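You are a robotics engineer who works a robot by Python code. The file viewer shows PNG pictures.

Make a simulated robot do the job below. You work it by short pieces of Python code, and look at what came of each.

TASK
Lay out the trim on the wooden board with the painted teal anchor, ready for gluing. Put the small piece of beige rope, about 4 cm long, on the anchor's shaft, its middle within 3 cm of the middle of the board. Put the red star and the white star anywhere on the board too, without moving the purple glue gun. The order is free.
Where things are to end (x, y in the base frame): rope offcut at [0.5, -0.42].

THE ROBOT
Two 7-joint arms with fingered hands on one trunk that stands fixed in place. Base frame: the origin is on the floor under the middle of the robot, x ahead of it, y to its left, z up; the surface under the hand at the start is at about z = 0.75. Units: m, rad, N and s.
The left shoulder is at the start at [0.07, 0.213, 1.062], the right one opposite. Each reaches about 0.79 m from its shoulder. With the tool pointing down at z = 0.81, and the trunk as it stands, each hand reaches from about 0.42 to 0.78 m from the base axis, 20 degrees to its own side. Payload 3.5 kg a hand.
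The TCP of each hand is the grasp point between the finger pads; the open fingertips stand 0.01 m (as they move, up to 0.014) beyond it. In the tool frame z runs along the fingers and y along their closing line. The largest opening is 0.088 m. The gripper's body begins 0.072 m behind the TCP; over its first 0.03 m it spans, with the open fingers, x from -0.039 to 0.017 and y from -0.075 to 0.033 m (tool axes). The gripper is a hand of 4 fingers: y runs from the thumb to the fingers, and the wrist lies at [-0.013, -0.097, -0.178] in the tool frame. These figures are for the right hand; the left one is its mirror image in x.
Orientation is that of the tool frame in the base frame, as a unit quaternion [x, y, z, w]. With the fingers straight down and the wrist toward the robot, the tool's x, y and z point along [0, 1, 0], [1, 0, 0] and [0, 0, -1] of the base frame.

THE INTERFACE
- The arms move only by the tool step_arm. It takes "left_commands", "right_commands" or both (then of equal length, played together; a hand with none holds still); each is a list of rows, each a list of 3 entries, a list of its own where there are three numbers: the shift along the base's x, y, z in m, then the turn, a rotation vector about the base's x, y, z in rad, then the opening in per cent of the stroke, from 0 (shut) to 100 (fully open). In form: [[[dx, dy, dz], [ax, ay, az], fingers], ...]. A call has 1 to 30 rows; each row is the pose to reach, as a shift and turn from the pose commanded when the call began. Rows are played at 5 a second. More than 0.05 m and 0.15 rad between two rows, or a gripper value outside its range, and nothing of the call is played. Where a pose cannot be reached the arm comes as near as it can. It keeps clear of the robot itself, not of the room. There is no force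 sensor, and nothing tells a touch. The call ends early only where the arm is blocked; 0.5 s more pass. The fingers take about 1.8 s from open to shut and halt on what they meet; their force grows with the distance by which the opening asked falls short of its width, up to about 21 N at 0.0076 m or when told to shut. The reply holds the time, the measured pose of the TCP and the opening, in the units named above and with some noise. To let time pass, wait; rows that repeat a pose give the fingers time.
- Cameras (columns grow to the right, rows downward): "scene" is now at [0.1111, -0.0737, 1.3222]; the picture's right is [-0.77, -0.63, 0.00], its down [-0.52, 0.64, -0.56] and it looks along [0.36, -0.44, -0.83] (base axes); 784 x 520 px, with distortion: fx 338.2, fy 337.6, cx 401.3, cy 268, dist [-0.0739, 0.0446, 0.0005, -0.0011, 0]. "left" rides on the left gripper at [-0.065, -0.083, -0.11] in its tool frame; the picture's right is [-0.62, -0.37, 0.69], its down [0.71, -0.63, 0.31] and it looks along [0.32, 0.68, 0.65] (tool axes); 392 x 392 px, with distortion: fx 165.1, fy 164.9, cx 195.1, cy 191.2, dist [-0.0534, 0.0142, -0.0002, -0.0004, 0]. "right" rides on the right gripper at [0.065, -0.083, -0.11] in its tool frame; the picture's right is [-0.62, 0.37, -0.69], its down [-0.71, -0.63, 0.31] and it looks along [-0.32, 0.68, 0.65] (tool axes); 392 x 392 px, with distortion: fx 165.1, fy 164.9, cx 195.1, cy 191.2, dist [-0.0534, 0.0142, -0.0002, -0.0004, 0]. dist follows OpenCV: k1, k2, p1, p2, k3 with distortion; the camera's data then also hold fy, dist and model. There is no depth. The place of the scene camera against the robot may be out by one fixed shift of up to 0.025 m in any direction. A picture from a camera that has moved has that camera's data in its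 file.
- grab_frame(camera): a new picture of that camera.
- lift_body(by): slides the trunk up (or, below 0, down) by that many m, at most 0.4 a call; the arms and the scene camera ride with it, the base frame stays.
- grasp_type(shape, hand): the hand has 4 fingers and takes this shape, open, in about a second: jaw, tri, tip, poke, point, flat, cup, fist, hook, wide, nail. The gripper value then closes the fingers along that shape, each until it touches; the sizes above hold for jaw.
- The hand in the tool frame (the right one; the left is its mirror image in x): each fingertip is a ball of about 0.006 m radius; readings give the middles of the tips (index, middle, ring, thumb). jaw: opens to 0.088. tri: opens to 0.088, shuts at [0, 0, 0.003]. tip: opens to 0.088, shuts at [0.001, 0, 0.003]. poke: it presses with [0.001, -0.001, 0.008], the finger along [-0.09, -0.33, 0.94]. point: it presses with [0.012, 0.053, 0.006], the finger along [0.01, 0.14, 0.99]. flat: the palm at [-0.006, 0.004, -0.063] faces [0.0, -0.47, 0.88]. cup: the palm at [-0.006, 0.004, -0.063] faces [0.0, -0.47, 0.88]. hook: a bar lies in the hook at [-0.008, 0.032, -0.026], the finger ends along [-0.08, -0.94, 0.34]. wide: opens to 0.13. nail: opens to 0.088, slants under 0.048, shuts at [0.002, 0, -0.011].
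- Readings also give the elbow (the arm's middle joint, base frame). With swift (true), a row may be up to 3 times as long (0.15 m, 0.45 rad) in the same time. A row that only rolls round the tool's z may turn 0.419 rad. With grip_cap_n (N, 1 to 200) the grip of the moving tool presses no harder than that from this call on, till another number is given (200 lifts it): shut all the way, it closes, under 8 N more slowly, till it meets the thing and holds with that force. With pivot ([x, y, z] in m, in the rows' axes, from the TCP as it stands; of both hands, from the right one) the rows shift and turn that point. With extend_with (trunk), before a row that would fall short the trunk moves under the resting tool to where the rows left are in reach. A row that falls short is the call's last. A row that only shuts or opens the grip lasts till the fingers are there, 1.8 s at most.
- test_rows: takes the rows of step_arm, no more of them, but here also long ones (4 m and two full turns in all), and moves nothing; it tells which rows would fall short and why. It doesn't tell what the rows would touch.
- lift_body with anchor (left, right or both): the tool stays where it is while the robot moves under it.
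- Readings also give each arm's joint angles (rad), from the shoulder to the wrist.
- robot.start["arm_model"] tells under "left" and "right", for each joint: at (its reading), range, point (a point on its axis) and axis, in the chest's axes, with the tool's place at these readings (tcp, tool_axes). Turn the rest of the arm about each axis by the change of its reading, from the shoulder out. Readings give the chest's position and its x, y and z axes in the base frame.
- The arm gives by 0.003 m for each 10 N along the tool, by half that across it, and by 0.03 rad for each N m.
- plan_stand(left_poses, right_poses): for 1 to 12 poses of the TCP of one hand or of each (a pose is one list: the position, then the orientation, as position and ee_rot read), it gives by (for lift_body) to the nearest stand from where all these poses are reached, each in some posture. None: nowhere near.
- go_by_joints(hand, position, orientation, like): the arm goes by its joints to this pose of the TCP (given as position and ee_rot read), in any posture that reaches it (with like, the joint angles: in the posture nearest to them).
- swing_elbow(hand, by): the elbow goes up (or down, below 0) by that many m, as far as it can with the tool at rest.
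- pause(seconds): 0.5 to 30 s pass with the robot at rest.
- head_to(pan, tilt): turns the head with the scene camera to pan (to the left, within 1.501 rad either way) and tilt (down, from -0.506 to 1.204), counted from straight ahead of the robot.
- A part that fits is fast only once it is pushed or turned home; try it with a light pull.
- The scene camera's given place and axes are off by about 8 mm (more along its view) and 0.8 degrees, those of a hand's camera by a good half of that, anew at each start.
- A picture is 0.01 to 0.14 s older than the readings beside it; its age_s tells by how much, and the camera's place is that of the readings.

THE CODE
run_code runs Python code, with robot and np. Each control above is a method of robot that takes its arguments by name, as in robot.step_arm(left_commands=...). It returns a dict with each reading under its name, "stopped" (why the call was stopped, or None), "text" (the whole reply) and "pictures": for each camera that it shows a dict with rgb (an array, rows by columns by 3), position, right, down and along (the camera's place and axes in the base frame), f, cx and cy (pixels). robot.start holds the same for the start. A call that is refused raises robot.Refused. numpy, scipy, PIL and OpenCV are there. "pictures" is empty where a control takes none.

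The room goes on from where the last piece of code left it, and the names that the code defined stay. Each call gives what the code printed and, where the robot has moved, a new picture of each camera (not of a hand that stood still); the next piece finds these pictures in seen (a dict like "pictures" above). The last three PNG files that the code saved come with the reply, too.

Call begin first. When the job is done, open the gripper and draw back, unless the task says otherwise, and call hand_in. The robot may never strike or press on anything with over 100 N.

Request:
begin()

```text
The code runs in /workdir/runs/start0.
time: 0.0
left_position: [0.5811, -0.0462, 0.9431]
left_ee_rot: [0.707, 0.707, 0.001, -0.002]
left_gripper_width: 0.0875
left_shape: jaw
left_fingertips: [[-0.0054, 0.0492, 0.0016], [0.0089, 0.0496, 0.0028], [0.023, 0.0498, 0.0002], [0.0004, -0.0497, 0.0014]]
left_joint angles: [2.279, -0.171, 0.881, 1.325, 0.895, -0.218, -0.019]
left_elbow: [0.299, 0.142, 1.2372]
right_position: [0.3537, -0.4369, 0.9487]
right_ee_rot: [0.707, 0.707, 0.0, -0.001]
right_gripper_width: 0.0876
right_shape: jaw
right_fingertips: [[0.0057, 0.0494, 0.0018], [-0.009, 0.0499, 0.0026], [-0.0226, 0.0503, 0.0013], [0.001, -0.0501, 0.0017]]
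right_joint angles: [1.625, 1.801, 2.11, 2.19, 1.464, -0.079, -1.143]
right_elbow: [0.029, -0.5077, 1.0742]
trunk travel left (down, up): [-0.625, 0.215]
chest position: [0.0028, -0.0028, 1.062]
chest axes: [[1.0, 0.0002, -0.0023], [-0.0002, 1.0, 0.0022], [0.0023, -0.0022, 1.0]]
head pan, tilt: [-0.885, 0.97]
at 0 s; pictures: scene, right, left
```

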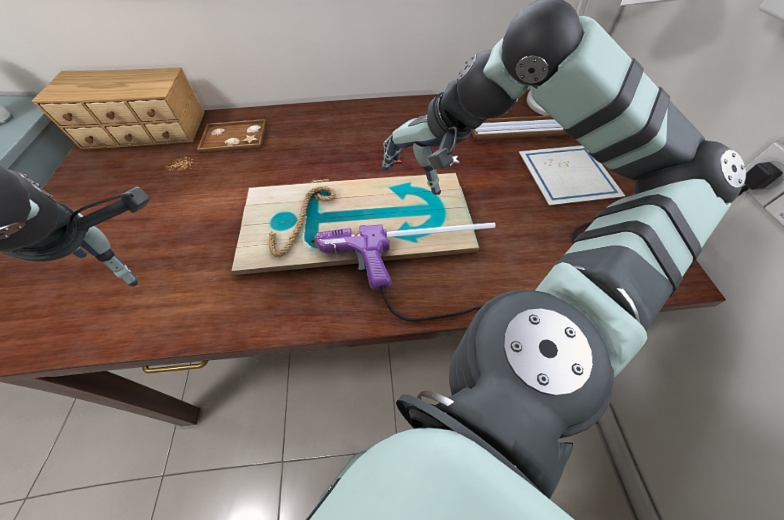

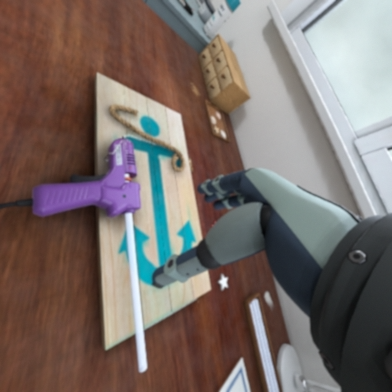

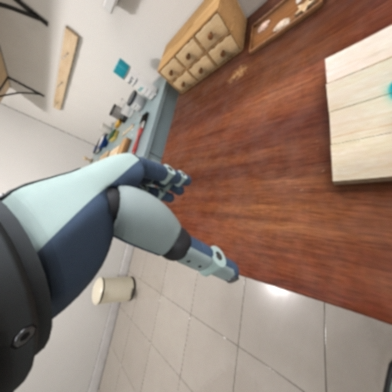

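```python
from PIL import Image
import cv2, json
st=robot.start
print({k:v for k,v in st.items() if k not in('pictures','text')})
for n,p in st['pictures'].items():
    print(n,{k:v for k,v in p.items() if k!='rgb'})
def crop(p,box,s,name):
    im=Image.fromarray(p['rgb']).crop(box)
    im=im.resize((int(im.width*s),int(im.height*s)),Image.LANCZOS); im.save(name)
crop(st['pictures']['scene'],(150,90,650,340),3,'a.png')
crop(st['pictures']['right'],(0,0,392,392),3,'b.png')
```

```text
{'stopped': None, 'time': 0.0, 'left_position': [0.5811, -0.0462, 0.9431], 'left_ee_rot': [0.707, 0.707, 0.001, -0.002], 'left_gripper_width': 0.0875, 'left_shape': 'jaw', 'left_fingertips': [[-0.0054, 0.0492, 0.0016], [0.0089, 0.0496, 0.0028], [0.023, 0.0498, 0.0002], [0.0004, -0.0497, 0.0014]], 'left_joint angles': [2.279, -0.171, 0.881, 1.325, 0.895, -0.218, -0.019], 'left_elbow': [0.299, 0.142, 1.2372], 'right_position': [0.3537, -0.4369, 0.9487], 'right_ee_rot': [0.707, 0.707, 0.0, -0.001], 'right_gripper_width': 0.0876, 'right_shape': 'jaw', 'right_fingertips': [[0.0057, 0.0494, 0.0018], [-0.009, 0.0499, 0.0026], [-0.0226, 0.0503, 0.0013], [0.001, -0.0501, 0.0017]], 'right_joint angles': [1.625, 1.801, 2.11, 2.19, 1.464, -0.079, -1.143], 'right_elbow': [0.029, -0.5077, 1.0742], 'trunk travel left (down, up)': [-0.625, 0.215], 'chest position': [0.0028, -0.0028, 1.062], 'chest axes': [[1.0, 0.0002, -0.0023], [-0.0002, 1.0, 0.0022], [0.0023, -0.0022, 1.0]], 'head pan, tilt': [-0.885, 0.97], 'arm_model': {'left': {'at': [2.28027, -0.17139, 0.88069, 1.3254, 0.89605, -0.21764, -0.01868], 'range': [[-1.15192, 2.96706], [-0.40143, 2.56563], [-2.56563, 2.56563], [0.03491, 2.51327], [-1.46608, 1.46608], [-2.00713, 2.00713], [-3.00197, 3.00197]], 'point': [[0.0675, 0.1477, 0.0], [0.0675, 0.2152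, -0.0002], [0.1336, 0.2002, 0.0569], [0.2968, 0.1433, 0.1735], [0.4237, -0.0288, 0.1085], [0.4788, -0.0287, 0.0617], [0.5121, -0.0288, 0.0179]], 'axis': [[0.0, -1.0, 0.0022], [-0.6532, 0.0017, 0.7572], [-0.7461, 0.1691, -0.644], [0.5859, 0.6261, -0.5144], [0.6469, 0.0209, 0.7623], [0.015, -0.9998, 0.0147], [-0.6047, 0.0026, 0.7964]], 'slides': [False, False, False, False, False, False, False], 'tcp': [0.5763, -0.0419, -0.1157], 'tool_axes': [[-0.0002, 1.0, -0.0034], [1.0, 0.0002, 0.0036], [0.0036, -0.0034, -1.0]]}, 'right': {'at': [1.62543, 1.80135, 2.1101, 2.19039, 1.46381, -0.07924, -1.14267], 'range': [[-1.15192, 2.96706], [-0.40143, 2.56563], [-2.56563, 2.56563], [0.03491, 2.51327], [-1.46608, 1.46608], [-2.00713, 2.00713], [-3.00197, 3.00197]], 'point': [[0.0675, -0.1431, 0.0006], [0.0675, -0.2106, 0.0008], [0.0473, -0.2968, -0.0002], [0.0235, -0.5035, 0.0138], [0.2062, -0.4396, 0.1255], [0.2516, -0.445, 0.0695], [0.2849, -0.4452, 0.0257]], 'axis': [[0.0, -1.0, 0.0022], [0.0569, -0.0022, -0.9984], [-0.2282, -0.9736, -0.0109], [-0.548, 0.1192, 0.828], [-0.2815, 0.9058, -0.3167], [-0.7247, -0.417, -0.5485], [0.6046, -0.0031, -0.7965]], 'slides': [False, False, False, False, False, False, False], 'tcp': [0.3491, -0.4331, -0.108], 'tool_axes': [[0.0002, 1.0, -0.0037], [1.0, -0.0002, 0.0036], [0.0036, -0.0037, -1.0]]}}}
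scene {'position': array([ 0.1111, -0.0737,  1.3222]), 'right': array([-7.740e-01, -6.332e-01,  4.000e-04]), 'down': array([-0.5237,  0.6399, -0.5623]), 'along': array([ 0.3558, -0.4355, -0.8269]), 'f': 338.2, 'cx': 401.3, 'cy': 268.0, 'fy': 337.6, 'dist': array([-0.0739,  0.0446,  0.0005, -0.0011,  0.    ]), 'model': 'radial', 'age_s': 0.037}
right {'position': array([ 0.2703, -0.3728,  1.0596]), 'right': array([ 0.3698, -0.6202,  0.6918]), 'down': array([-0.6292, -0.7151, -0.3046]), 'along': array([ 0.6836, -0.3227, -0.6547]), 'f': 165.1, 'cx': 195.1, 'cy': 191.2, 'fy': 164.9, 'dist': array([-0.0534,  0.0142, -0.0002, -0.0004,  0.    ]), 'model': 'radial', 'age_s': 0.031}
left {'position': array([ 0.4973, -0.11  ,  1.053 ]), 'right': array([-0.3684, -0.6185, -0.694 ]), 'down': array([-0.6308,  0.7147, -0.3022]), 'along': array([ 0.6829,  0.3264, -0.6536]), 'f': 165.1, 'cx': 195.1, 'cy': 191.2, 'fy': 164.9, 'dist': array([-0.0534,  0.0142, -0.0002, -0.0004,  0.    ]), 'model': 'radial', 'age_s': 0.036}
at 0 s; pictures: a.png, b.png
```

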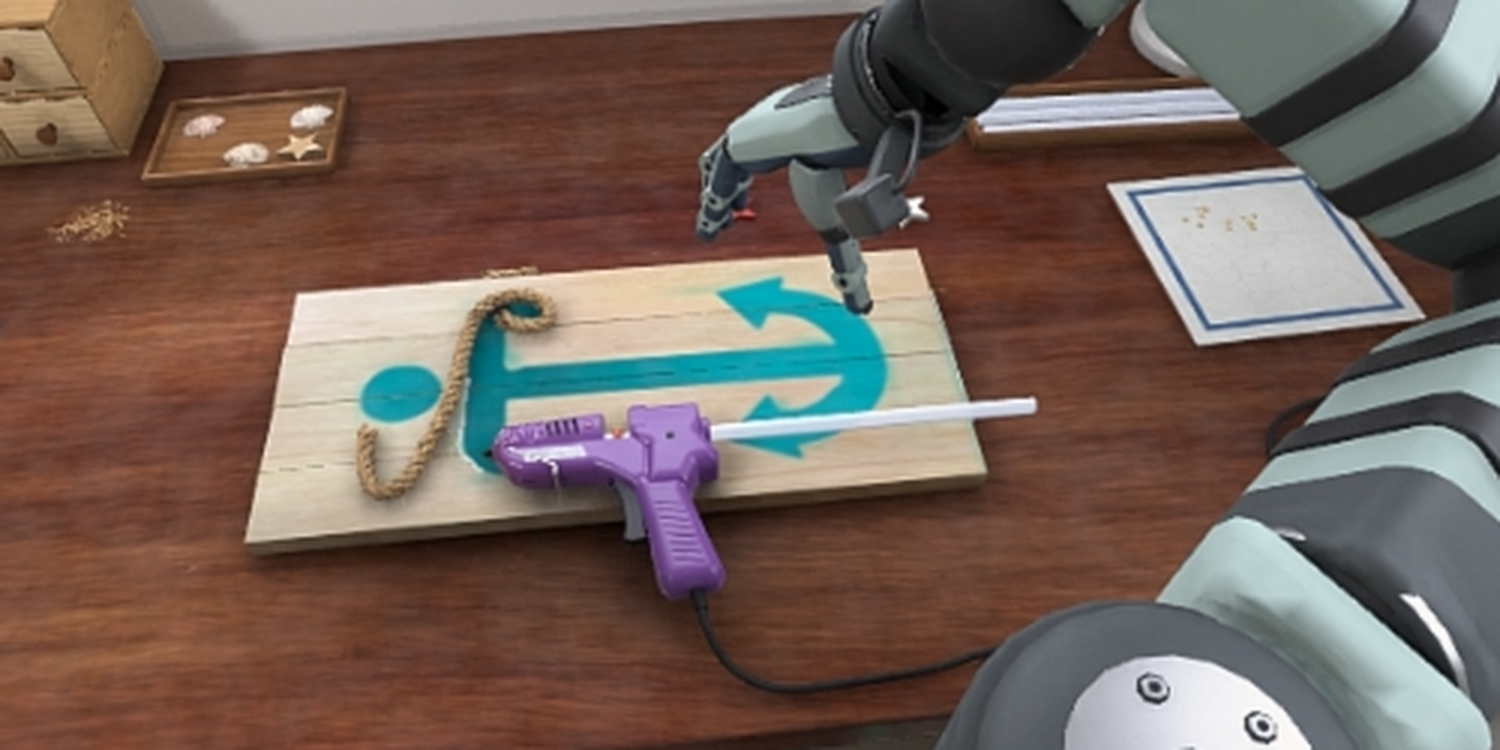

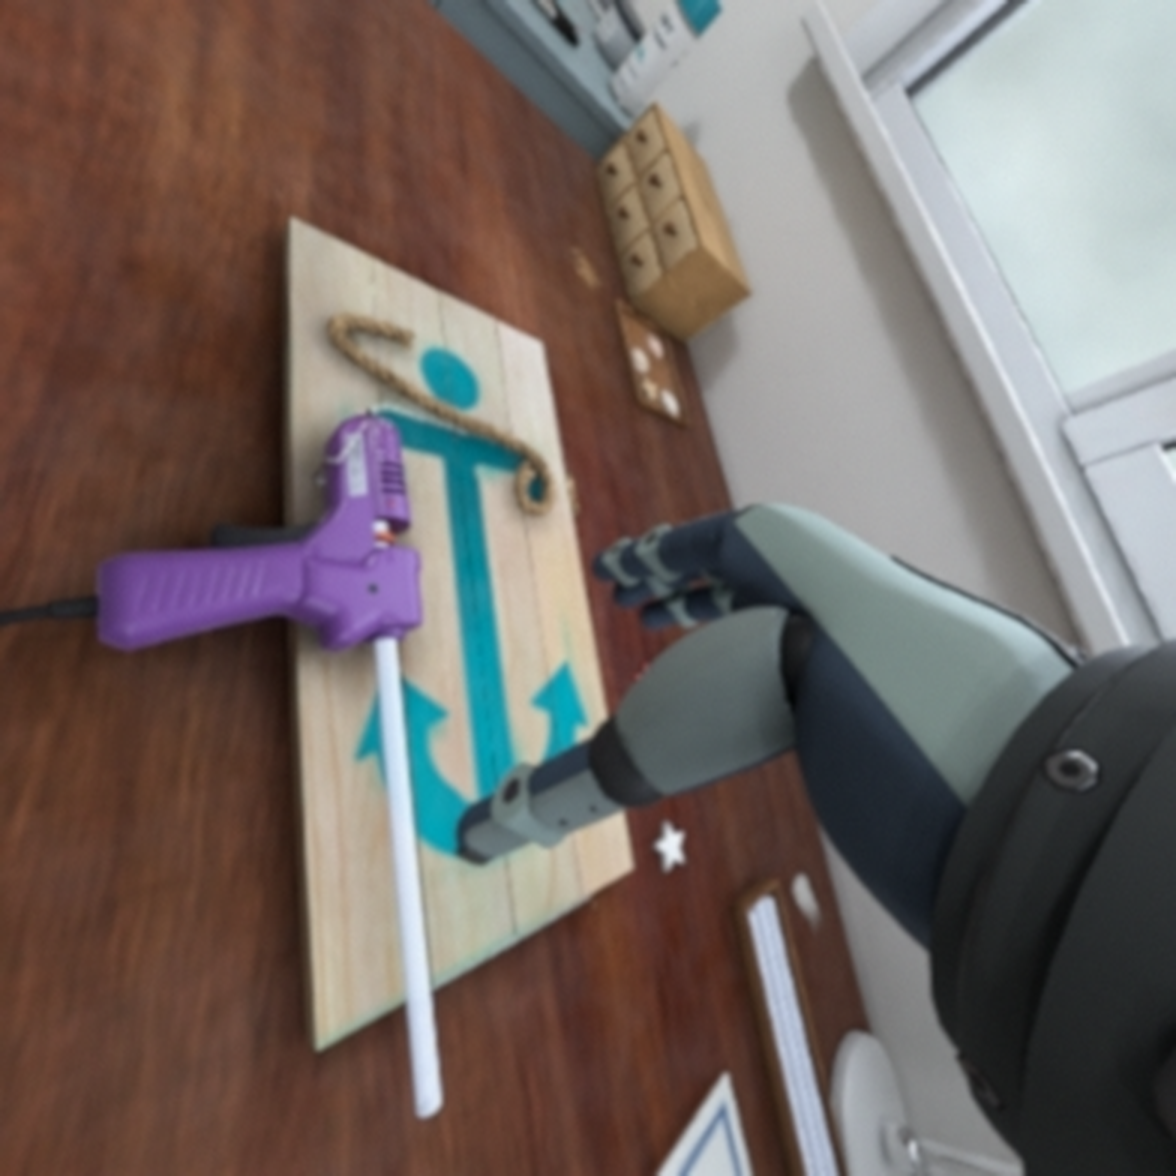

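```python
from scipy.spatial.transform import Rotation as Rot
def K(p): return np.array([[p['f'],0,p['cx']],[0,p.get('fy',p['f']),p['cy']],[0,0,1.]])
def Rm(p): return np.array([p['right'],p['down'],p['along']]).T
def ray(p,uv):
    x=cv2.undistortPoints(np.array([[uv]],float),K(p),np.array(p['dist'],float))[0,0]
    d=Rm(p)@np.array([x[0],x[1],1]); return np.array(p['position']),d/np.linalg.norm(d)
def onz(p,uv,z):
    o,d=ray(p,uv); return o+d*(z-o[2])/d[2]
def proj(p,X):
    X=np.atleast_2d(np.array(X,float)); c=(X-np.array(p['position']))@Rm(p)
    return cv2.projectPoints(c,np.zeros(3),np.zeros(3),K(p),np.array(p['dist'],float))[0][:,0]
def tri(*obs):
    A=np.zeros((3,3));b=np.zeros(3);rs=[]
    for p,uv in obs:
        o,d=ray(p,uv);M=np.eye(3)-np.outer(d,d);A+=M;b+=M@o;rs.append((o,M))
    X=np.linalg.solve(A,b);return X,[round(float(np.linalg.norm(M@(X-o))),4) for o,M in rs]
np.set_printoptions(precision=4,suppress=True)
S0=st['pictures']['scene'];R0=st['pictures']['right'];L0=st['pictures']['left']
s=lambda u,v:(150+(u+.5)/3-.5,90+(v+.5)/3-.5)
r=lambda u,v:((u+.5)/3-.5,(v+.5)/3-.5)
for n,a,b in [('nl',s(246,542),r(293,217)),('fl',s(298,294),r(541,342)),('fr',s(917,249),r(633,868)),('nr',s(986,474),r(317,1048)),('wstar',s(912,210),r(670,846)),('rope',s(511,272),r(572,495)),('dot',s(401,393),r(450,378)),('stick',s(1035,405),r(428,1108)),('gunscrew',s(669,435),r(373,588))]:
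    print(n,tri((S0,a),(R0,b)),onz(S0,a,.765),onz(R0,b,.765))
print(onz(S0,s(740,213),.753))
```

```text
nl (array([ 0.6258, -0.1484,  0.7409]), [0.0054, 0.0054]) [ 0.6114 -0.1467  0.765 ] [ 0.5916 -0.1669  0.765 ]
fl (array([ 0.8271, -0.3304,  0.7266]), [0.0034, 0.0034]) [ 0.7855 -0.3162  0.765 ] [ 0.7574 -0.3344  0.765 ]
fr (array([ 0.2941, -0.425 ,  1.0034]), [0.0049, 0.0049]) [ 0.4288 -0.6752  0.765 ] [ 0.3996 -0.6835  0.765 ]
nr (array([ 0.2459, -0.4956,  0.7971]), [0.011, 0.011]) [ 0.2589 -0.5089  0.765 ] [ 0.2359 -0.5223  0.765 ]
wstar (array([ 0.241 , -0.3116,  1.1136]), [0.0015, 0.0015]) [ 0.4606 -0.715   0.765 ] [ 0.4356 -0.7187  0.765 ]
rope (array([ 0.7394, -0.4889,  0.6873]), [0.0056, 0.0056]) [ 0.669  -0.4423  0.765 ] [ 0.6349 -0.4621  0.765 ]
dot (array([ 0.6594, -0.3109,  0.7295]), [0.0064, 0.0064]) [ 0.6346 -0.2998  0.765 ] [ 0.6091 -0.317   0.765 ]
stick (array([ 0.2452, -0.5343,  0.8326]), [0.0075, 0.0075]) [ 0.265  -0.5868  0.765 ] [ 0.2339 -0.594   0.765 ]
gunscrew (array([ 0.4382, -0.3935,  0.7658]), [0.0123, 0.0123]) [ 0.4529 -0.3952  0.765 ] [ 0.4249 -0.395   0.765 ]
[ 0.5819 -0.6292  0.753 ]
at 0 s; pictures: none, as the robot has not moved
```

```python
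R_down=Rot.from_matrix(np.array([[0,1,0],[1,0,0],[0,0,-1.]]).T)
def Ryaw(deg,tilt=0,roll=0):
    # tilt>0: fingers lean away from robot (toward tool +y)
    return Rot.from_euler('z',deg,degrees=True)*R_down*Rot.from_euler('x',-tilt,degrees=True)*Rot.from_euler('y',roll,degrees=True)
print(Ryaw(-45,20).as_matrix().T)
def P(pos,R): return list(map(float,pos))+list(map(float,R.as_quat()))
for name,pos in [('rope',(0.65,-0.48,0.755)),('red',(0.56,-0.64,0.755)),('white',(0.44,-0.73,0.755)),('mid',(0.5,-0.42,0.775))]:
    for yaw in (-15,-45,-75):
        try:
            o=robot.plan_stand(right_poses=[P(pos,Ryaw(yaw)),P(np.array(pos)+[0,0,.08],Ryaw(yaw))])
            print(name,yaw,o['text'])
        except Exception as e: print(name,yaw,e)
```

```text
[[ 0.7071  0.7071 -0.    ]
 [ 0.6645 -0.6645  0.342 ]
 [ 0.2418 -0.2418 -0.9397]]
rope -15 by: -0.1
rope -45 by: -0.1
rope -75 by: None
red -15 by: None
red -45 by: -0.1
red -75 by: None
white -15 by: None
white -45 by: -0.1
white -75 by: -0.1
mid -15 by: 0.0
mid -45 by: 0.0
mid -75 by: 0.0
at 0 s; pictures: scene
```

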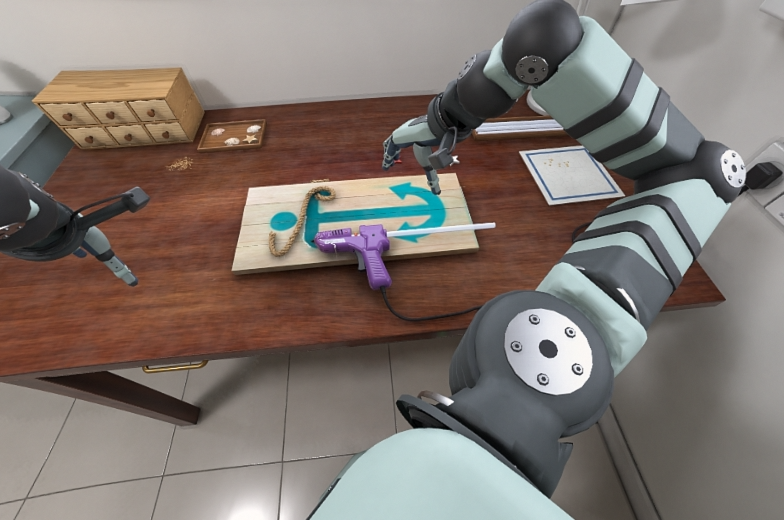

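```python
print(onz(S0,(0,375),.75),onz(S0,(725,300),.75))
last=st
cmd={h:[np.array(st[h+'_position']),Rot.from_quat(st[h+'_ee_rot'])] for h in('left','right')}
cmd['right'][1]=R_down; cmd['left'][1]=R_down
gripv={'left':100,'right':100}
def show(o,h='right'):
    R=Rot.from_quat(o[h+'_ee_rot'])
    print('t',o['time'],'stop',o['stopped'],'pos',o[h+'_position'],'err',np.array(o[h+'_position'])-cmd[h][0],'rerr',(R*cmd[h][1].inv()).as_rotvec(),'w',o[h+'_gripper_width'],'q',o[h+'_joint angles'],'elb',o[h+'_elbow'],'chest',o.get('chest position'))
def mkrows(pos,R=None,g=None,h='right',step=0.03,astep=0.1,hold=0):
    p0,R0_=cmd[h]; R=R0_ if R is None else R; g=gripv[h] if g is None else g
    d=np.array(pos,float)-p0; rv=(R*R0_.inv()).as_rotvec()
    n=max(1,int(np.ceil(max(np.linalg.norm(d)/step,np.linalg.norm(rv)/astep)-1e-6)))
    rows=[[(d*i/n).tolist(),(rv*i/n).tolist(),float(g)] for i in range(1,n+1)]
    return rows+[rows[-1]]*hold,R,g
def move(pos,R=None,g=None,h='right',step=0.03,astep=0.1,hold=0,quiet=False,**kw):
    global last
    rows,R,g=mkrows(pos,R,g,h,step,astep,hold)
    o=robot.step_arm(**{h+'_commands':rows},**kw)
    cmd[h]=[np.array(pos,float),R]; gripv[h]=g; last=o
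    if not quiet: show(o,h)
    if o['stopped']: print(o['text'])
    return o
def test(pos,R=None,h='right'):
    rows,R,g=mkrows(pos,R,None,h)
    print(robot.test_rows(**{h+'_commands':rows})['text'])
o=robot.lift_body(by=-0.1,anchor='both'); print(o['text'])
test((0.55,-0.50,0.90),Ryaw(-45))
```

```text
[0.7434 0.2237 0.75  ] [-0.1882 -0.7228  0.75  ]
time: 1.3
left_position: [0.5822, -0.0449, 0.9451]
left_ee_rot: [0.707, 0.707, 0.001, -0.002]
left_gripper_width: 0.0875
left_shape: jaw
left_fingertips: [[-0.0054, 0.0492, 0.0016], [0.0089, 0.0496, 0.0028], [0.023, 0.0498, 0.0002], [0.0004, -0.0497, 0.0014]]
left_joint angles: [2.328, -0.173, 0.89, 1.286, 0.915, -0.288, -0.051]
left_elbow: [0.2899, 0.1385, 1.2174]
right_position: [0.3538, -0.4377, 0.9508]
right_ee_rot: [0.707, 0.707, 0.0, -0.001]
right_gripper_width: 0.0876
right_shape: jaw
right_fingertips: [[0.0057, 0.0494, 0.0018], [-0.009, 0.0499, 0.0026], [-0.0226, 0.0503, 0.0013], [0.001, -0.0501, 0.0017]]
right_joint angles: [1.264, 1.808, 2.508, 2.15, 1.461, -0.161, -1.122]
right_elbow: [0.0268, -0.5036, 1.0733]
right hand out of reach, approached as far as the arm can: row 1
trunk travel left (down, up): [-0.594, 0.246]
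chest position: [0.0022, -0.0026, 1.0335]
chest axes: [[1.0, 0.0, -0.0023], [0.0, 1.0, 0.0022], [0.0023, -0.0022, 1.0]]
head pan, tilt: [-0.885, 0.97]
right hand would fall short: row 1, 2, 3, 4, 5, 6, 7, 8 (row 1: joint 3, 5 at its end (1 is at the shoulder); short by 0.009 m and 0.035 rad; another posture of the arm reaches the last pose; with extend_with the robot looks for a place from which the rows are in reach)
right fingertips at the last pose, as now bent (base frame): [[0.587, -0.53, 0.9], [0.578, -0.541, 0.899], [0.568, -0.551, 0.902], [0.514, -0.464, 0.901]]
at 1 s; pictures: scene
```

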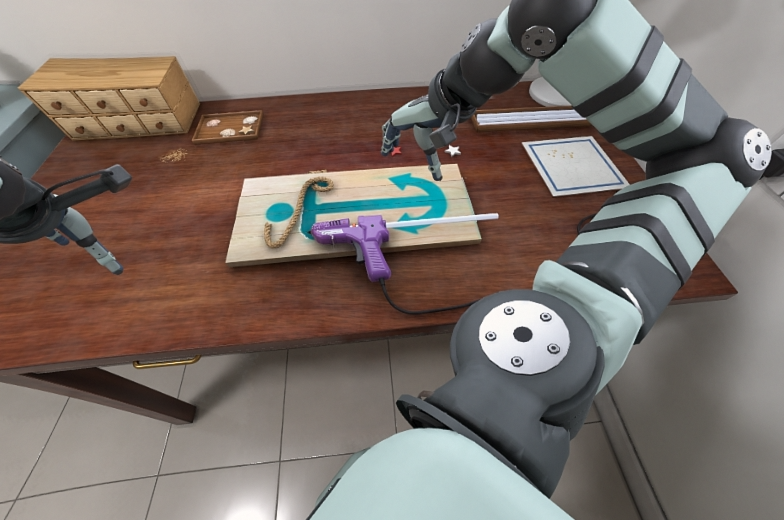

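```python
from scipy.optimize import least_squares
AM=st['arm_model']
def fk(q,h='right',chest=None,full=False):
    m=AM[h]; Rt=np.eye(3); t=np.zeros(3); pts=[]
    for i in range(7):
        a=np.array(m['axis'][i]);a=a/np.linalg.norm(a);p=np.array(m['point'][i])
        pts.append(Rt@p+t)
        Ri=Rot.from_rotvec(a*(q[i]-m['at'][i])).as_matrix()
        t=t+Rt@(p-Ri@p); Rt=Rt@Ri
    C=np.array(st['chest axes']).T; c=np.array(chest)
    pos=C@(Rt@np.array(m['tcp'])+t)+c; Rr=C@Rt@np.array(m['tool_axes']).T
    if full: return pos,Rot.from_matrix(Rr),[C@p+c for p in pts]
    return pos,Rot.from_matrix(Rr)
print(fk(o['right_joint angles'],chest=o['chest position'])[0],o['right_position'])
rng=np.array(AM['right']['range']);mid=rng.mean(1);half=(rng[:,1]-rng[:,0])/2
def ik(pos,R,cz,q0,w=0.003):
    def f(q):
        p,r=fk(q,chest=(0.002,-0.0026,cz))
        return np.r_[p-pos,0.2*(r*R.inv()).as_rotvec(),w*((q-mid)/half)**3]
    s=least_squares(f,np.clip(q0,rng[:,0]+1e-3,rng[:,1]-1e-3),bounds=(rng[:,0],rng[:,1]))
    return s.x,np.linalg.norm(s.fun[:6])
rs=np.random.RandomState(0)
for cz in (0.96,0.90):
  for name,pos in [('view',(0.55,-0.5,0.90)),('rope',(0.65,-0.48,0.755)),('red',(0.56,-0.64,0.755)),('white',(0.44,-0.73,0.755)),('mid',(0.5,-0.42,0.775))]:
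    sols=[]
    for k in range(6):
        q,e=ik(np.array(pos),Ryaw(-45),cz,mid+half*rs.uniform(-.6,.6,7))
        if e<0.003 and not any(np.abs(q-s_).max()<0.3 for s_ in sols):
            sols.append(q); print(cz,name,q.round(2),round(e,4),'elbow',fk(q,chest=(0,0,cz),full=True)[2][3].round(2))
```

```text
[ 0.3518 -0.435   0.9529] [0.3538, -0.4377, 0.9508]
0.96 view [ 2.4   0.02 -0.89  1.44 -0.45 -0.42  0.57] 0.0 elbow [ 0.28 -0.24  1.17]
0.96 rope [ 2.01  0.45  0.2   0.91  0.6  -0.33 -0.08] 0.0 elbow [ 0.32 -0.33  1.05]
0.96 red [ 2.06  0.86  0.3   0.82  0.59 -0.3  -0.54] 0.0 elbow [ 0.26 -0.43  1.03]
0.96 white [ 2.11  1.31  0.84  0.79  0.89 -0.06 -1.25] 0.0 elbow [ 0.16 -0.49  0.99]
0.96 white [ 2.05  0.74 -1.    0.9  -0.66 -0.24  0.39] 0.0 elbow [ 0.25 -0.43  1.04]
0.96 white [-0.91  2.32  2.39  0.98 -0.34 -0.35  0.05] 0.0001 elbow [ 0.23 -0.44  1.06]
0.96 mid [ 1.46 -0.4  -1.94  1.81 -1.36  0.37  1.07] 0.0002 elbow [ 0.35 -0.12  0.94]
0.96 mid [ 2.55  0.25 -0.24  1.93  0.32  0.02  0.33] 0.0 elbow [ 0.25 -0.29  1.18]
0.9 view [ 2.4  -0.01 -1.07  1.28 -0.69 -0.54  0.72] 0.0 elbow [ 0.28 -0.23  1.11]
0.9 view [ 2.68  0.41 -0.11  1.29  0.65 -0.55 -0.17] 0.0 elbow [ 0.21 -0.33  1.13]
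0.9 rope [ 2.12  0.41  0.14  0.9   0.63 -0.44 -0.1 ] 0.0 elbow [ 0.31 -0.33  1.02]
0.9 red [ 2.06  0.48 -0.91  0.83 -0.56 -0.44  0.61] 0.0 elbow [ 0.3  -0.37  1.  ]
0.9 red [ 2.19  0.8   0.19  0.8   0.64 -0.42 -0.54] 0.0 elbow [ 0.26 -0.42  1.  ]
0.9 white [ 1.05  0.77 -2.57  0.92 -0.6   1.45  2.34] 0.0002 elbow [ 0.25 -0.43  0.82]
0.9 white [ 2.19  0.72 -1.1   0.87 -0.72 -0.35  0.42] 0.0 elbow [ 0.24 -0.42  1.01]
0.9 white [ 2.35  1.21  0.62  0.73  0.98 -0.15 -1.25] 0.0 elbow [ 0.17 -0.48  0.97]
0.9 mid [ 2.67  0.12 -0.35  1.91  0.2  -0.15  0.35] 0.0 elbow [ 0.23 -0.25  1.15]
0.9 mid [ 1.68 -0.4  -1.87  1.79 -1.36  0.19  0.98] 0.0003 elbow [ 0.35 -0.12  0.94]
at 1 s; pictures: none, as the robot has not moved
```

```python
tp=np.array([0.52,-0.50,0.95]);tR=Ryaw(-45)
q,e=ik(tp,tR,1.0335,np.array([2.4,0.8,0.3,1.4,0.8,-0.3,-0.4]));print(q,e)
o=robot.go_by_joints(hand='right',position=tp.tolist(),orientation=tR.as_quat().tolist(),like=q.tolist())
cmd['right']=[tp,tR];show(o)
o=robot.lift_body(by=-0.08,anchor='both'); print(o['text'])
```

```text
[ 2.4411  0.0013 -0.8802  1.6095 -0.4058 -0.3069  0.4879] 2.0891642802773555e-05
t 7.3 stop None pos [0.521, -0.4993, 0.9485] err [ 0.001   0.0007 -0.0015] rerr [0.     0.     0.0005] w 0.0878 q [2.466, 0.007, -0.862, 1.62, -0.38, -0.311, 0.466] elb [0.2696, -0.2356, 1.2509] chest [0.0037, -0.0015, 1.0309]
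time: 9.2
left_position: [0.5801, -0.0457, 0.9431]
left_ee_rot: [0.707, 0.707, 0.001, -0.002]
left_gripper_width: 0.0875
left_shape: jaw
left_fingertips: [[-0.0054, 0.0492, 0.0016], [0.0089, 0.0496, 0.0028], [0.023, 0.0498, 0.0002], [0.0004, -0.0497, 0.0014]]
left_joint angles: [2.45, -0.215, 0.878, 1.108, 0.972, -0.518, -0.168]
left_elbow: [0.2646, 0.1279, 1.1591]
right_position: [0.5205, -0.5, 0.9492]
right_ee_rot: [0.924, 0.383, 0.0, 0.0]
right_gripper_width: 0.0878
right_shape: jaw
right_fingertips: [[0.0057, 0.0494, 0.0018], [-0.009, 0.0499, 0.0026], [-0.0226, 0.0503, 0.0013], [0.001, -0.0501, 0.0017]]
right_joint angles: [2.578, 0.0, -0.904, 1.484, -0.428, -0.539, 0.476]
right_elbow: [0.2438, -0.2334, 1.1919]
trunk travel left (down, up): [-0.514, 0.326]
chest position: [0.0029, -0.0024, 0.95]
chest axes: [[1.0, 0.0, -0.0033], [0.0, 1.0, 0.0015], [0.0033, -0.0015, 1.0]]
head pan, tilt: [-0.885, 0.97]
at 9 s; pictures: scene, right
```

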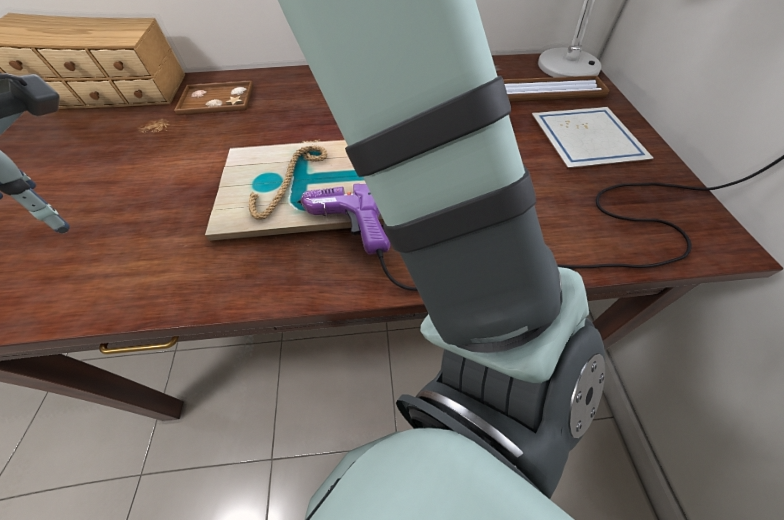

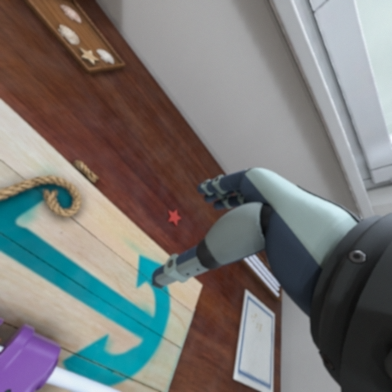

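```python
V=[seen['right']]
print({k:v for k,v in V[0].items() if k!='rgb'})
o=move((0.60,-0.46,0.87),hold=2); V.append(robot.grab_frame(camera='right')['pictures']['right'])
o=move((0.63,-0.53,0.86),hold=2); V.append(robot.grab_frame(camera='right')['pictures']['right'])
for i in range(3): crop(V[i],(0,0,392,392),3,f'v{i}.png')
```

```text
{'position': array([ 0.5077, -0.3959,  1.061 ]), 'right': array([-0.1775, -0.6996,  0.6921]), 'down': array([-0.95  , -0.0618, -0.306 ]), 'along': array([ 0.2569, -0.7119, -0.6537]), 'f': 165.1, 'cx': 195.1, 'cy': 191.2, 'fy': 164.9, 'dist': array([-0.0534,  0.0142, -0.0002, -0.0004,  0.    ]), 'model': 'radial', 'age_s': 0.044}
t 11.1 stop None pos [0.5999, -0.461, 0.8711] err [-0.0001 -0.001   0.0011] rerr [0.     0.     0.0005] w 0.0878 q [2.34, -0.005, -0.74, 1.332, -0.314, -0.478, 0.632] elb [0.2969, -0.2329, 1.1423] chest [0.0031, -0.0023, 0.9501]
t 12.6 stop None pos [0.6321, -0.5314, 0.8602] err [ 0.0021 -0.0014  0.0002] rerr [0.     0.     0.0005] w 0.0878 q [2.168, 0.25, -0.71, 0.902, -0.321, -0.628, 0.6] elb [0.3153, -0.3056, 1.0918] chest [0.0033, -0.0028, 0.9501]
at 13 s; pictures: scene, right, v0.png, v1.png, v2.png
```

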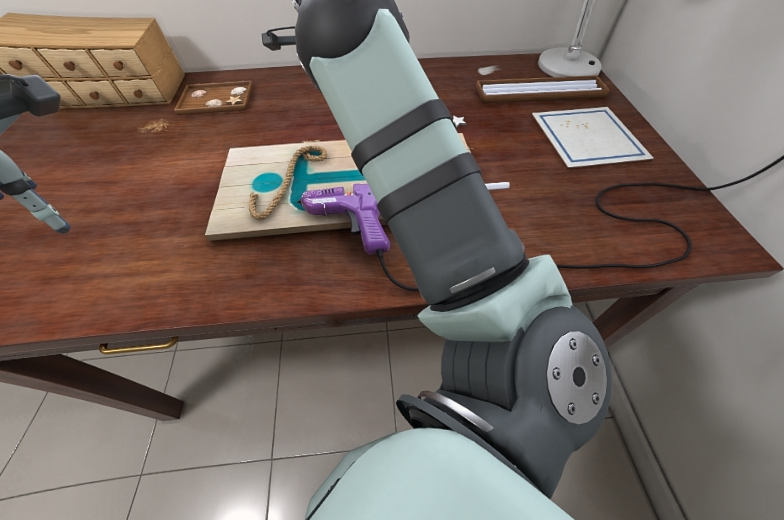

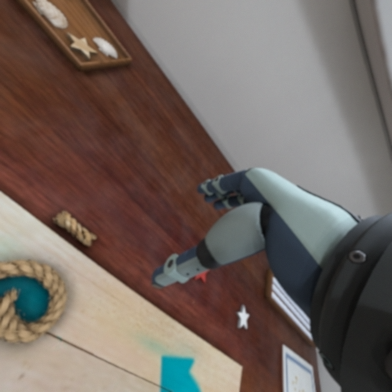

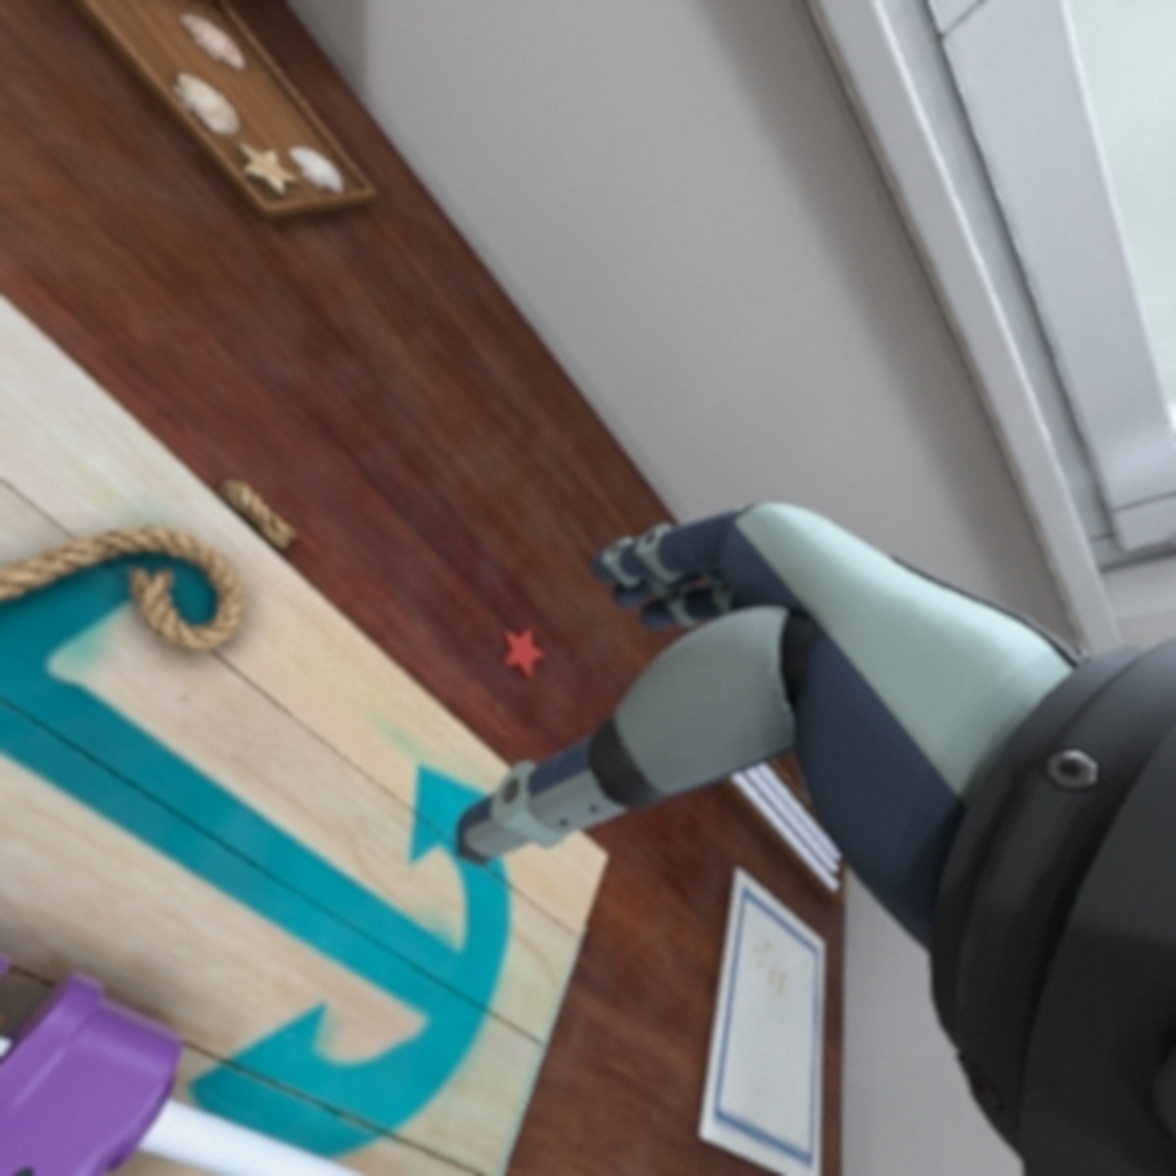

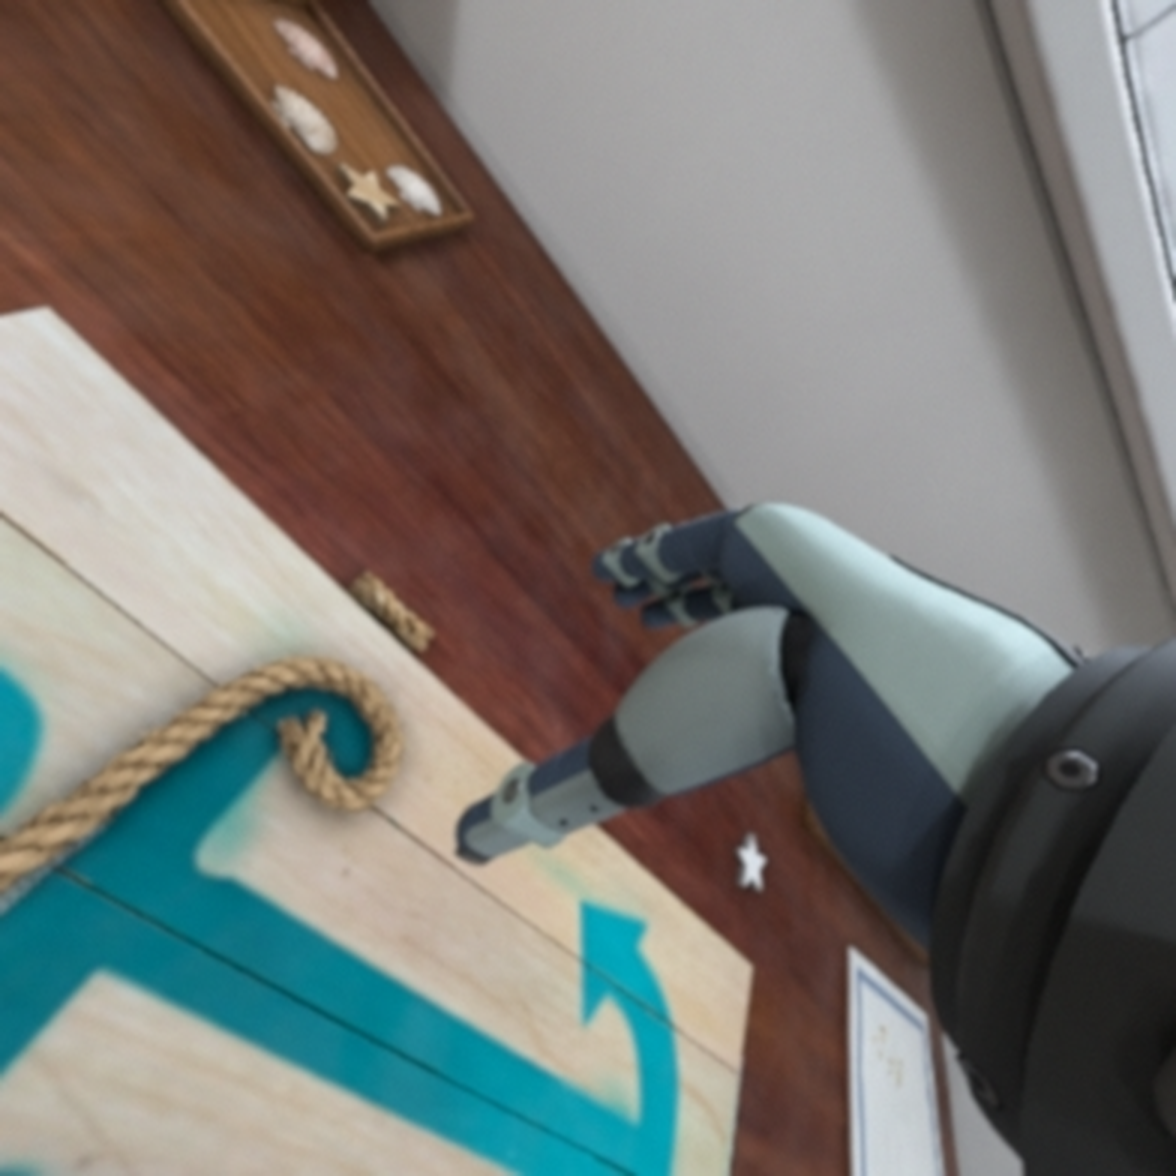

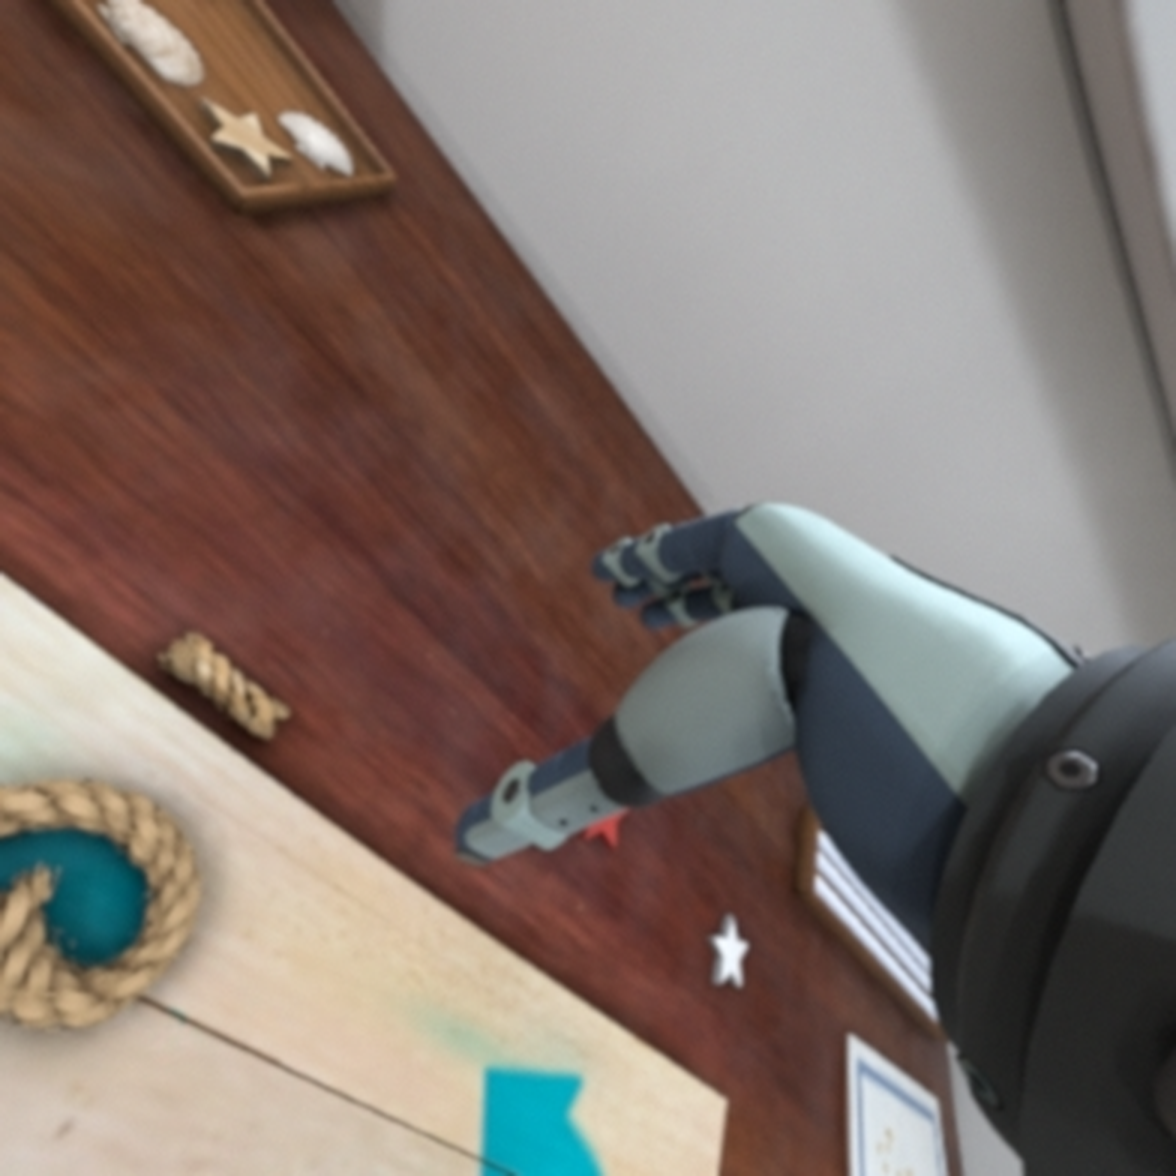

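```python
obs={
'rope':[(V[0],r(259,514)),(V[1],r(392,611)),(V[2],r(223,686))],
'fr':[(R0,r(633,868)),(V[0],r(608,856)),(V[1],r(753,966)),(V[2],r(728,1101))],
'fl':[(R0,r(541,342)),(V[1],r(49,306))],
'wstar':[(R0,r(670,846)),(V[1],r(752,862)),(V[2],r(731,951))],
'red':[(V[0],r(523,652)),(V[2],r(606,822))],
'arrowtip':[(R0,r(567,660)),(V[0],r(419,765)),(V[1],r(582,901)),(V[2],r(485,1067))],
'traystar':[(V[0],r(267,168)),(V[1],r(369,191)),(V[2],r(245,137))],
'paper':[(R0,r(727,1073)),(V[0],r(738,869)),(V[1],r(849,946)),(V[2],r(848,1034))],
'barb':[(R0,r(532,702)),(V[0],r(411,863)),(V[1],r(583,1023))],
}
for k,v in obs.items(): print(k,tri(*v))
def ortho(p,c,z,half=0.06,res=0.0002,name=None,yaw=-45):
    # up = tool y direction at this yaw, right = -tool x
    a=np.radians(yaw);up=np.array([np.cos(a),np.sin(a),0]);rt=np.array([np.sin(a),-np.cos(a),0])
    n=int(round(2*half/res));g=(np.arange(n)-n/2+.5)*res
    U,W=np.meshgrid(g,-g);X=np.array([c[0],c[1],z])+U[...,None]*rt+W[...,None]*up
    uv=proj(p,X.reshape(-1,3)).reshape(n,n,2).astype(np.float32)
    im=cv2.remap(p['rgb'],uv[...,0],uv[...,1],cv2.INTER_CUBIC)
    k=int(round(0.01/res))
    for i in range(-int(half/0.01),int(half/0.01)+1):
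        for j in range(-int(half/0.01),int(half/0.01)+1):
            cv2.circle(im,(n//2+i*k,n//2+j*k),3 if (i==0 and j==0) else 1,(0,255,0),-1)
    if name: Image.fromarray(im).save(name)
    return im
Image.fromarray(np.hstack([ortho(v,(0.645,-0.475),0.756,0.05) for v in V])).save('a.png')
```

```text
rope (array([ 0.6481, -0.461 ,  0.7549]), [0.0005, 0.0006, 0.0005])
fr (array([ 0.3982, -0.6809,  0.7682]), [0.0005, 0.0006, 0.0004, 0.0004])
fl (array([ 0.76  , -0.3347,  0.7634]), [0.0005, 0.0005])
wstar (array([ 0.4444, -0.7373,  0.7505]), [0.0011, 0.001, 0.0004])
red (array([ 0.5568, -0.6341,  0.7611]), [0.0013, 0.0013])
arrowtip (array([ 0.4927, -0.5402,  0.7679]), [0.0002, 0.0004, 0.0006, 0.0007])
traystar (array([ 0.9265, -0.4624,  0.7587]), [0.0009, 0.0004, 0.0012])
paper (array([ 0.3217, -0.8762,  0.7513]), [0.001, 0.0013, 0.0003, 0.0015])
barb (array([ 0.4423, -0.5297,  0.7684]), [0.001, 0.0009, 0.0008])
at 13 s; pictures: a.png
```

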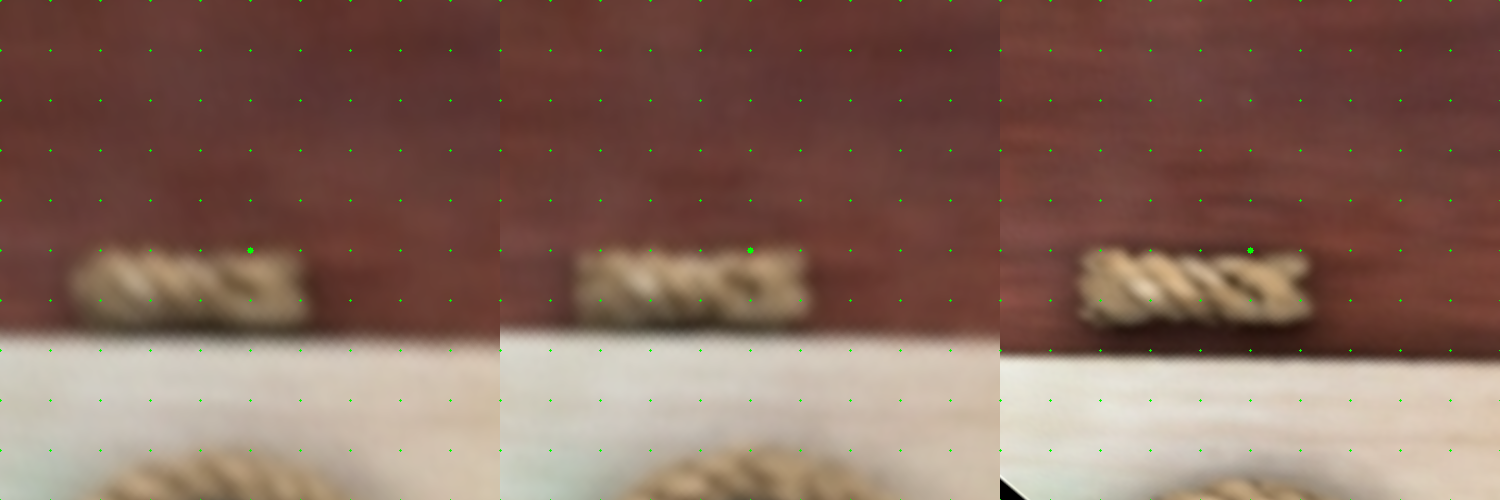

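```python
Image.fromarray(np.hstack([ortho(v,(0.648,-0.461),0.768,0.05) for v in V])).save('a.png')
rope=np.array([0.648,-0.461,0.759])
print(Ryaw(45,0,20).as_matrix().T)
for cz in (0.95,0.90,0.85):
  for yaw,tilt,roll in [(45,0,0),(45,0,-10),(45,0,-20),(45,0,-30),(45,10,-20),(35,0,-20),(-45,0,0)]:
    best=[]
    for k in range(4):
        q,e=ik(rope,Ryaw(yaw,tilt,roll),cz,np.array([2.1,.5,0,.9,.4,-.3,0])+half*rs.uniform(-.4,.4,7))
        best.append((round(e,4),q.round(2).tolist()))
    best.sort();print(cz,yaw,tilt,roll,best[0])
```

```text
[[-0.6645  0.6645  0.342 ]
 [ 0.7071  0.7071 -0.    ]
 [-0.2418  0.2418 -0.9397]]
0.95 45 0 0 (np.float64(0.0146), [1.64, 0.62, 0.6, 0.2, -0.0, -1.26, -1.41])
0.95 45 0 -10 (np.float64(0.0), [1.83, 0.69, 0.4, 0.55, -0.11, -0.99, -1.4])
0.95 45 0 -20 (np.float64(0.0), [2.02, 0.61, -0.12, 0.84, -0.55, -0.59, -1.12])
0.95 45 0 -30 (np.float64(0.0), [2.11, 0.5, -0.35, 1.08, -0.62, -0.25, -1.16])
0.95 45 10 -20 (np.float64(0.0), [2.01, 0.74, 0.03, 0.89, -0.56, -0.54, -1.21])
0.95 35 0 -20 (np.float64(0.0), [2.08, 0.5, -0.3, 0.97, -0.55, -0.4, -0.91])
0.95 -45 0 0 (np.float64(0.0), [2.07, 0.43, 0.2, 0.99, 0.63, -0.31, -0.06])
0.9 45 0 0 (np.float64(0.0152), [1.74, 0.61, 0.54, 0.2, -0.0, -1.33, -1.36])
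0.9 45 0 -10 (np.float64(0.0001), [1.93, 0.67, 0.36, 0.53, -0.08, -1.07, -1.37])
0.9 45 0 -20 (np.float64(0.0), [2.11, 0.59, -0.17, 0.82, -0.59, -0.67, -1.04])
0.9 45 0 -30 (np.float64(0.0), [2.21, 0.46, -0.42, 1.07, -0.66, -0.32, -1.08])
0.9 45 10 -20 (np.float64(0.0), [2.13, 0.71, -0.07, 0.89, -0.61, -0.59, -1.12])
0.9 35 0 -20 (np.float64(0.0), [2.17, 0.47, -0.37, 0.95, -0.61, -0.48, -0.83])
0.9 -45 0 0 (np.float64(0.0), [2.16, 0.39, 0.16, 0.97, 0.66, -0.41, -0.08])
0.85 45 0 0 (np.float64(0.0187), [1.84, 0.6, 0.48, 0.2, -0.0, -1.38, -1.31])
0.85 45 0 -10 (np.float64(0.0002), [1.97, 0.63, 0.37, 0.42, -0.03, -1.2, -1.37])
0.85 45 0 -20 (np.float64(0.0), [2.18, 0.58, -0.17, 0.76, -0.6, -0.78, -0.98])
0.85 45 0 -30 (np.float64(0.0), [2.28, 0.44, -0.47, 1.02, -0.7, -0.42, -1.01])
0.85 45 10 -20 (np.float64(0.0), [2.21, 0.68, -0.11, 0.84, -0.65, -0.68, -1.02])
0.85 35 0 -20 (np.float64(0.0), [2.23, 0.46, -0.4, 0.88, -0.65, -0.59, -0.75])
0.85 -45 0 0 (np.float64(0.0), [2.22, 0.35, 0.1, 0.91, 0.68, -0.53, -0.11])
at 13 s; pictures: a.png
```

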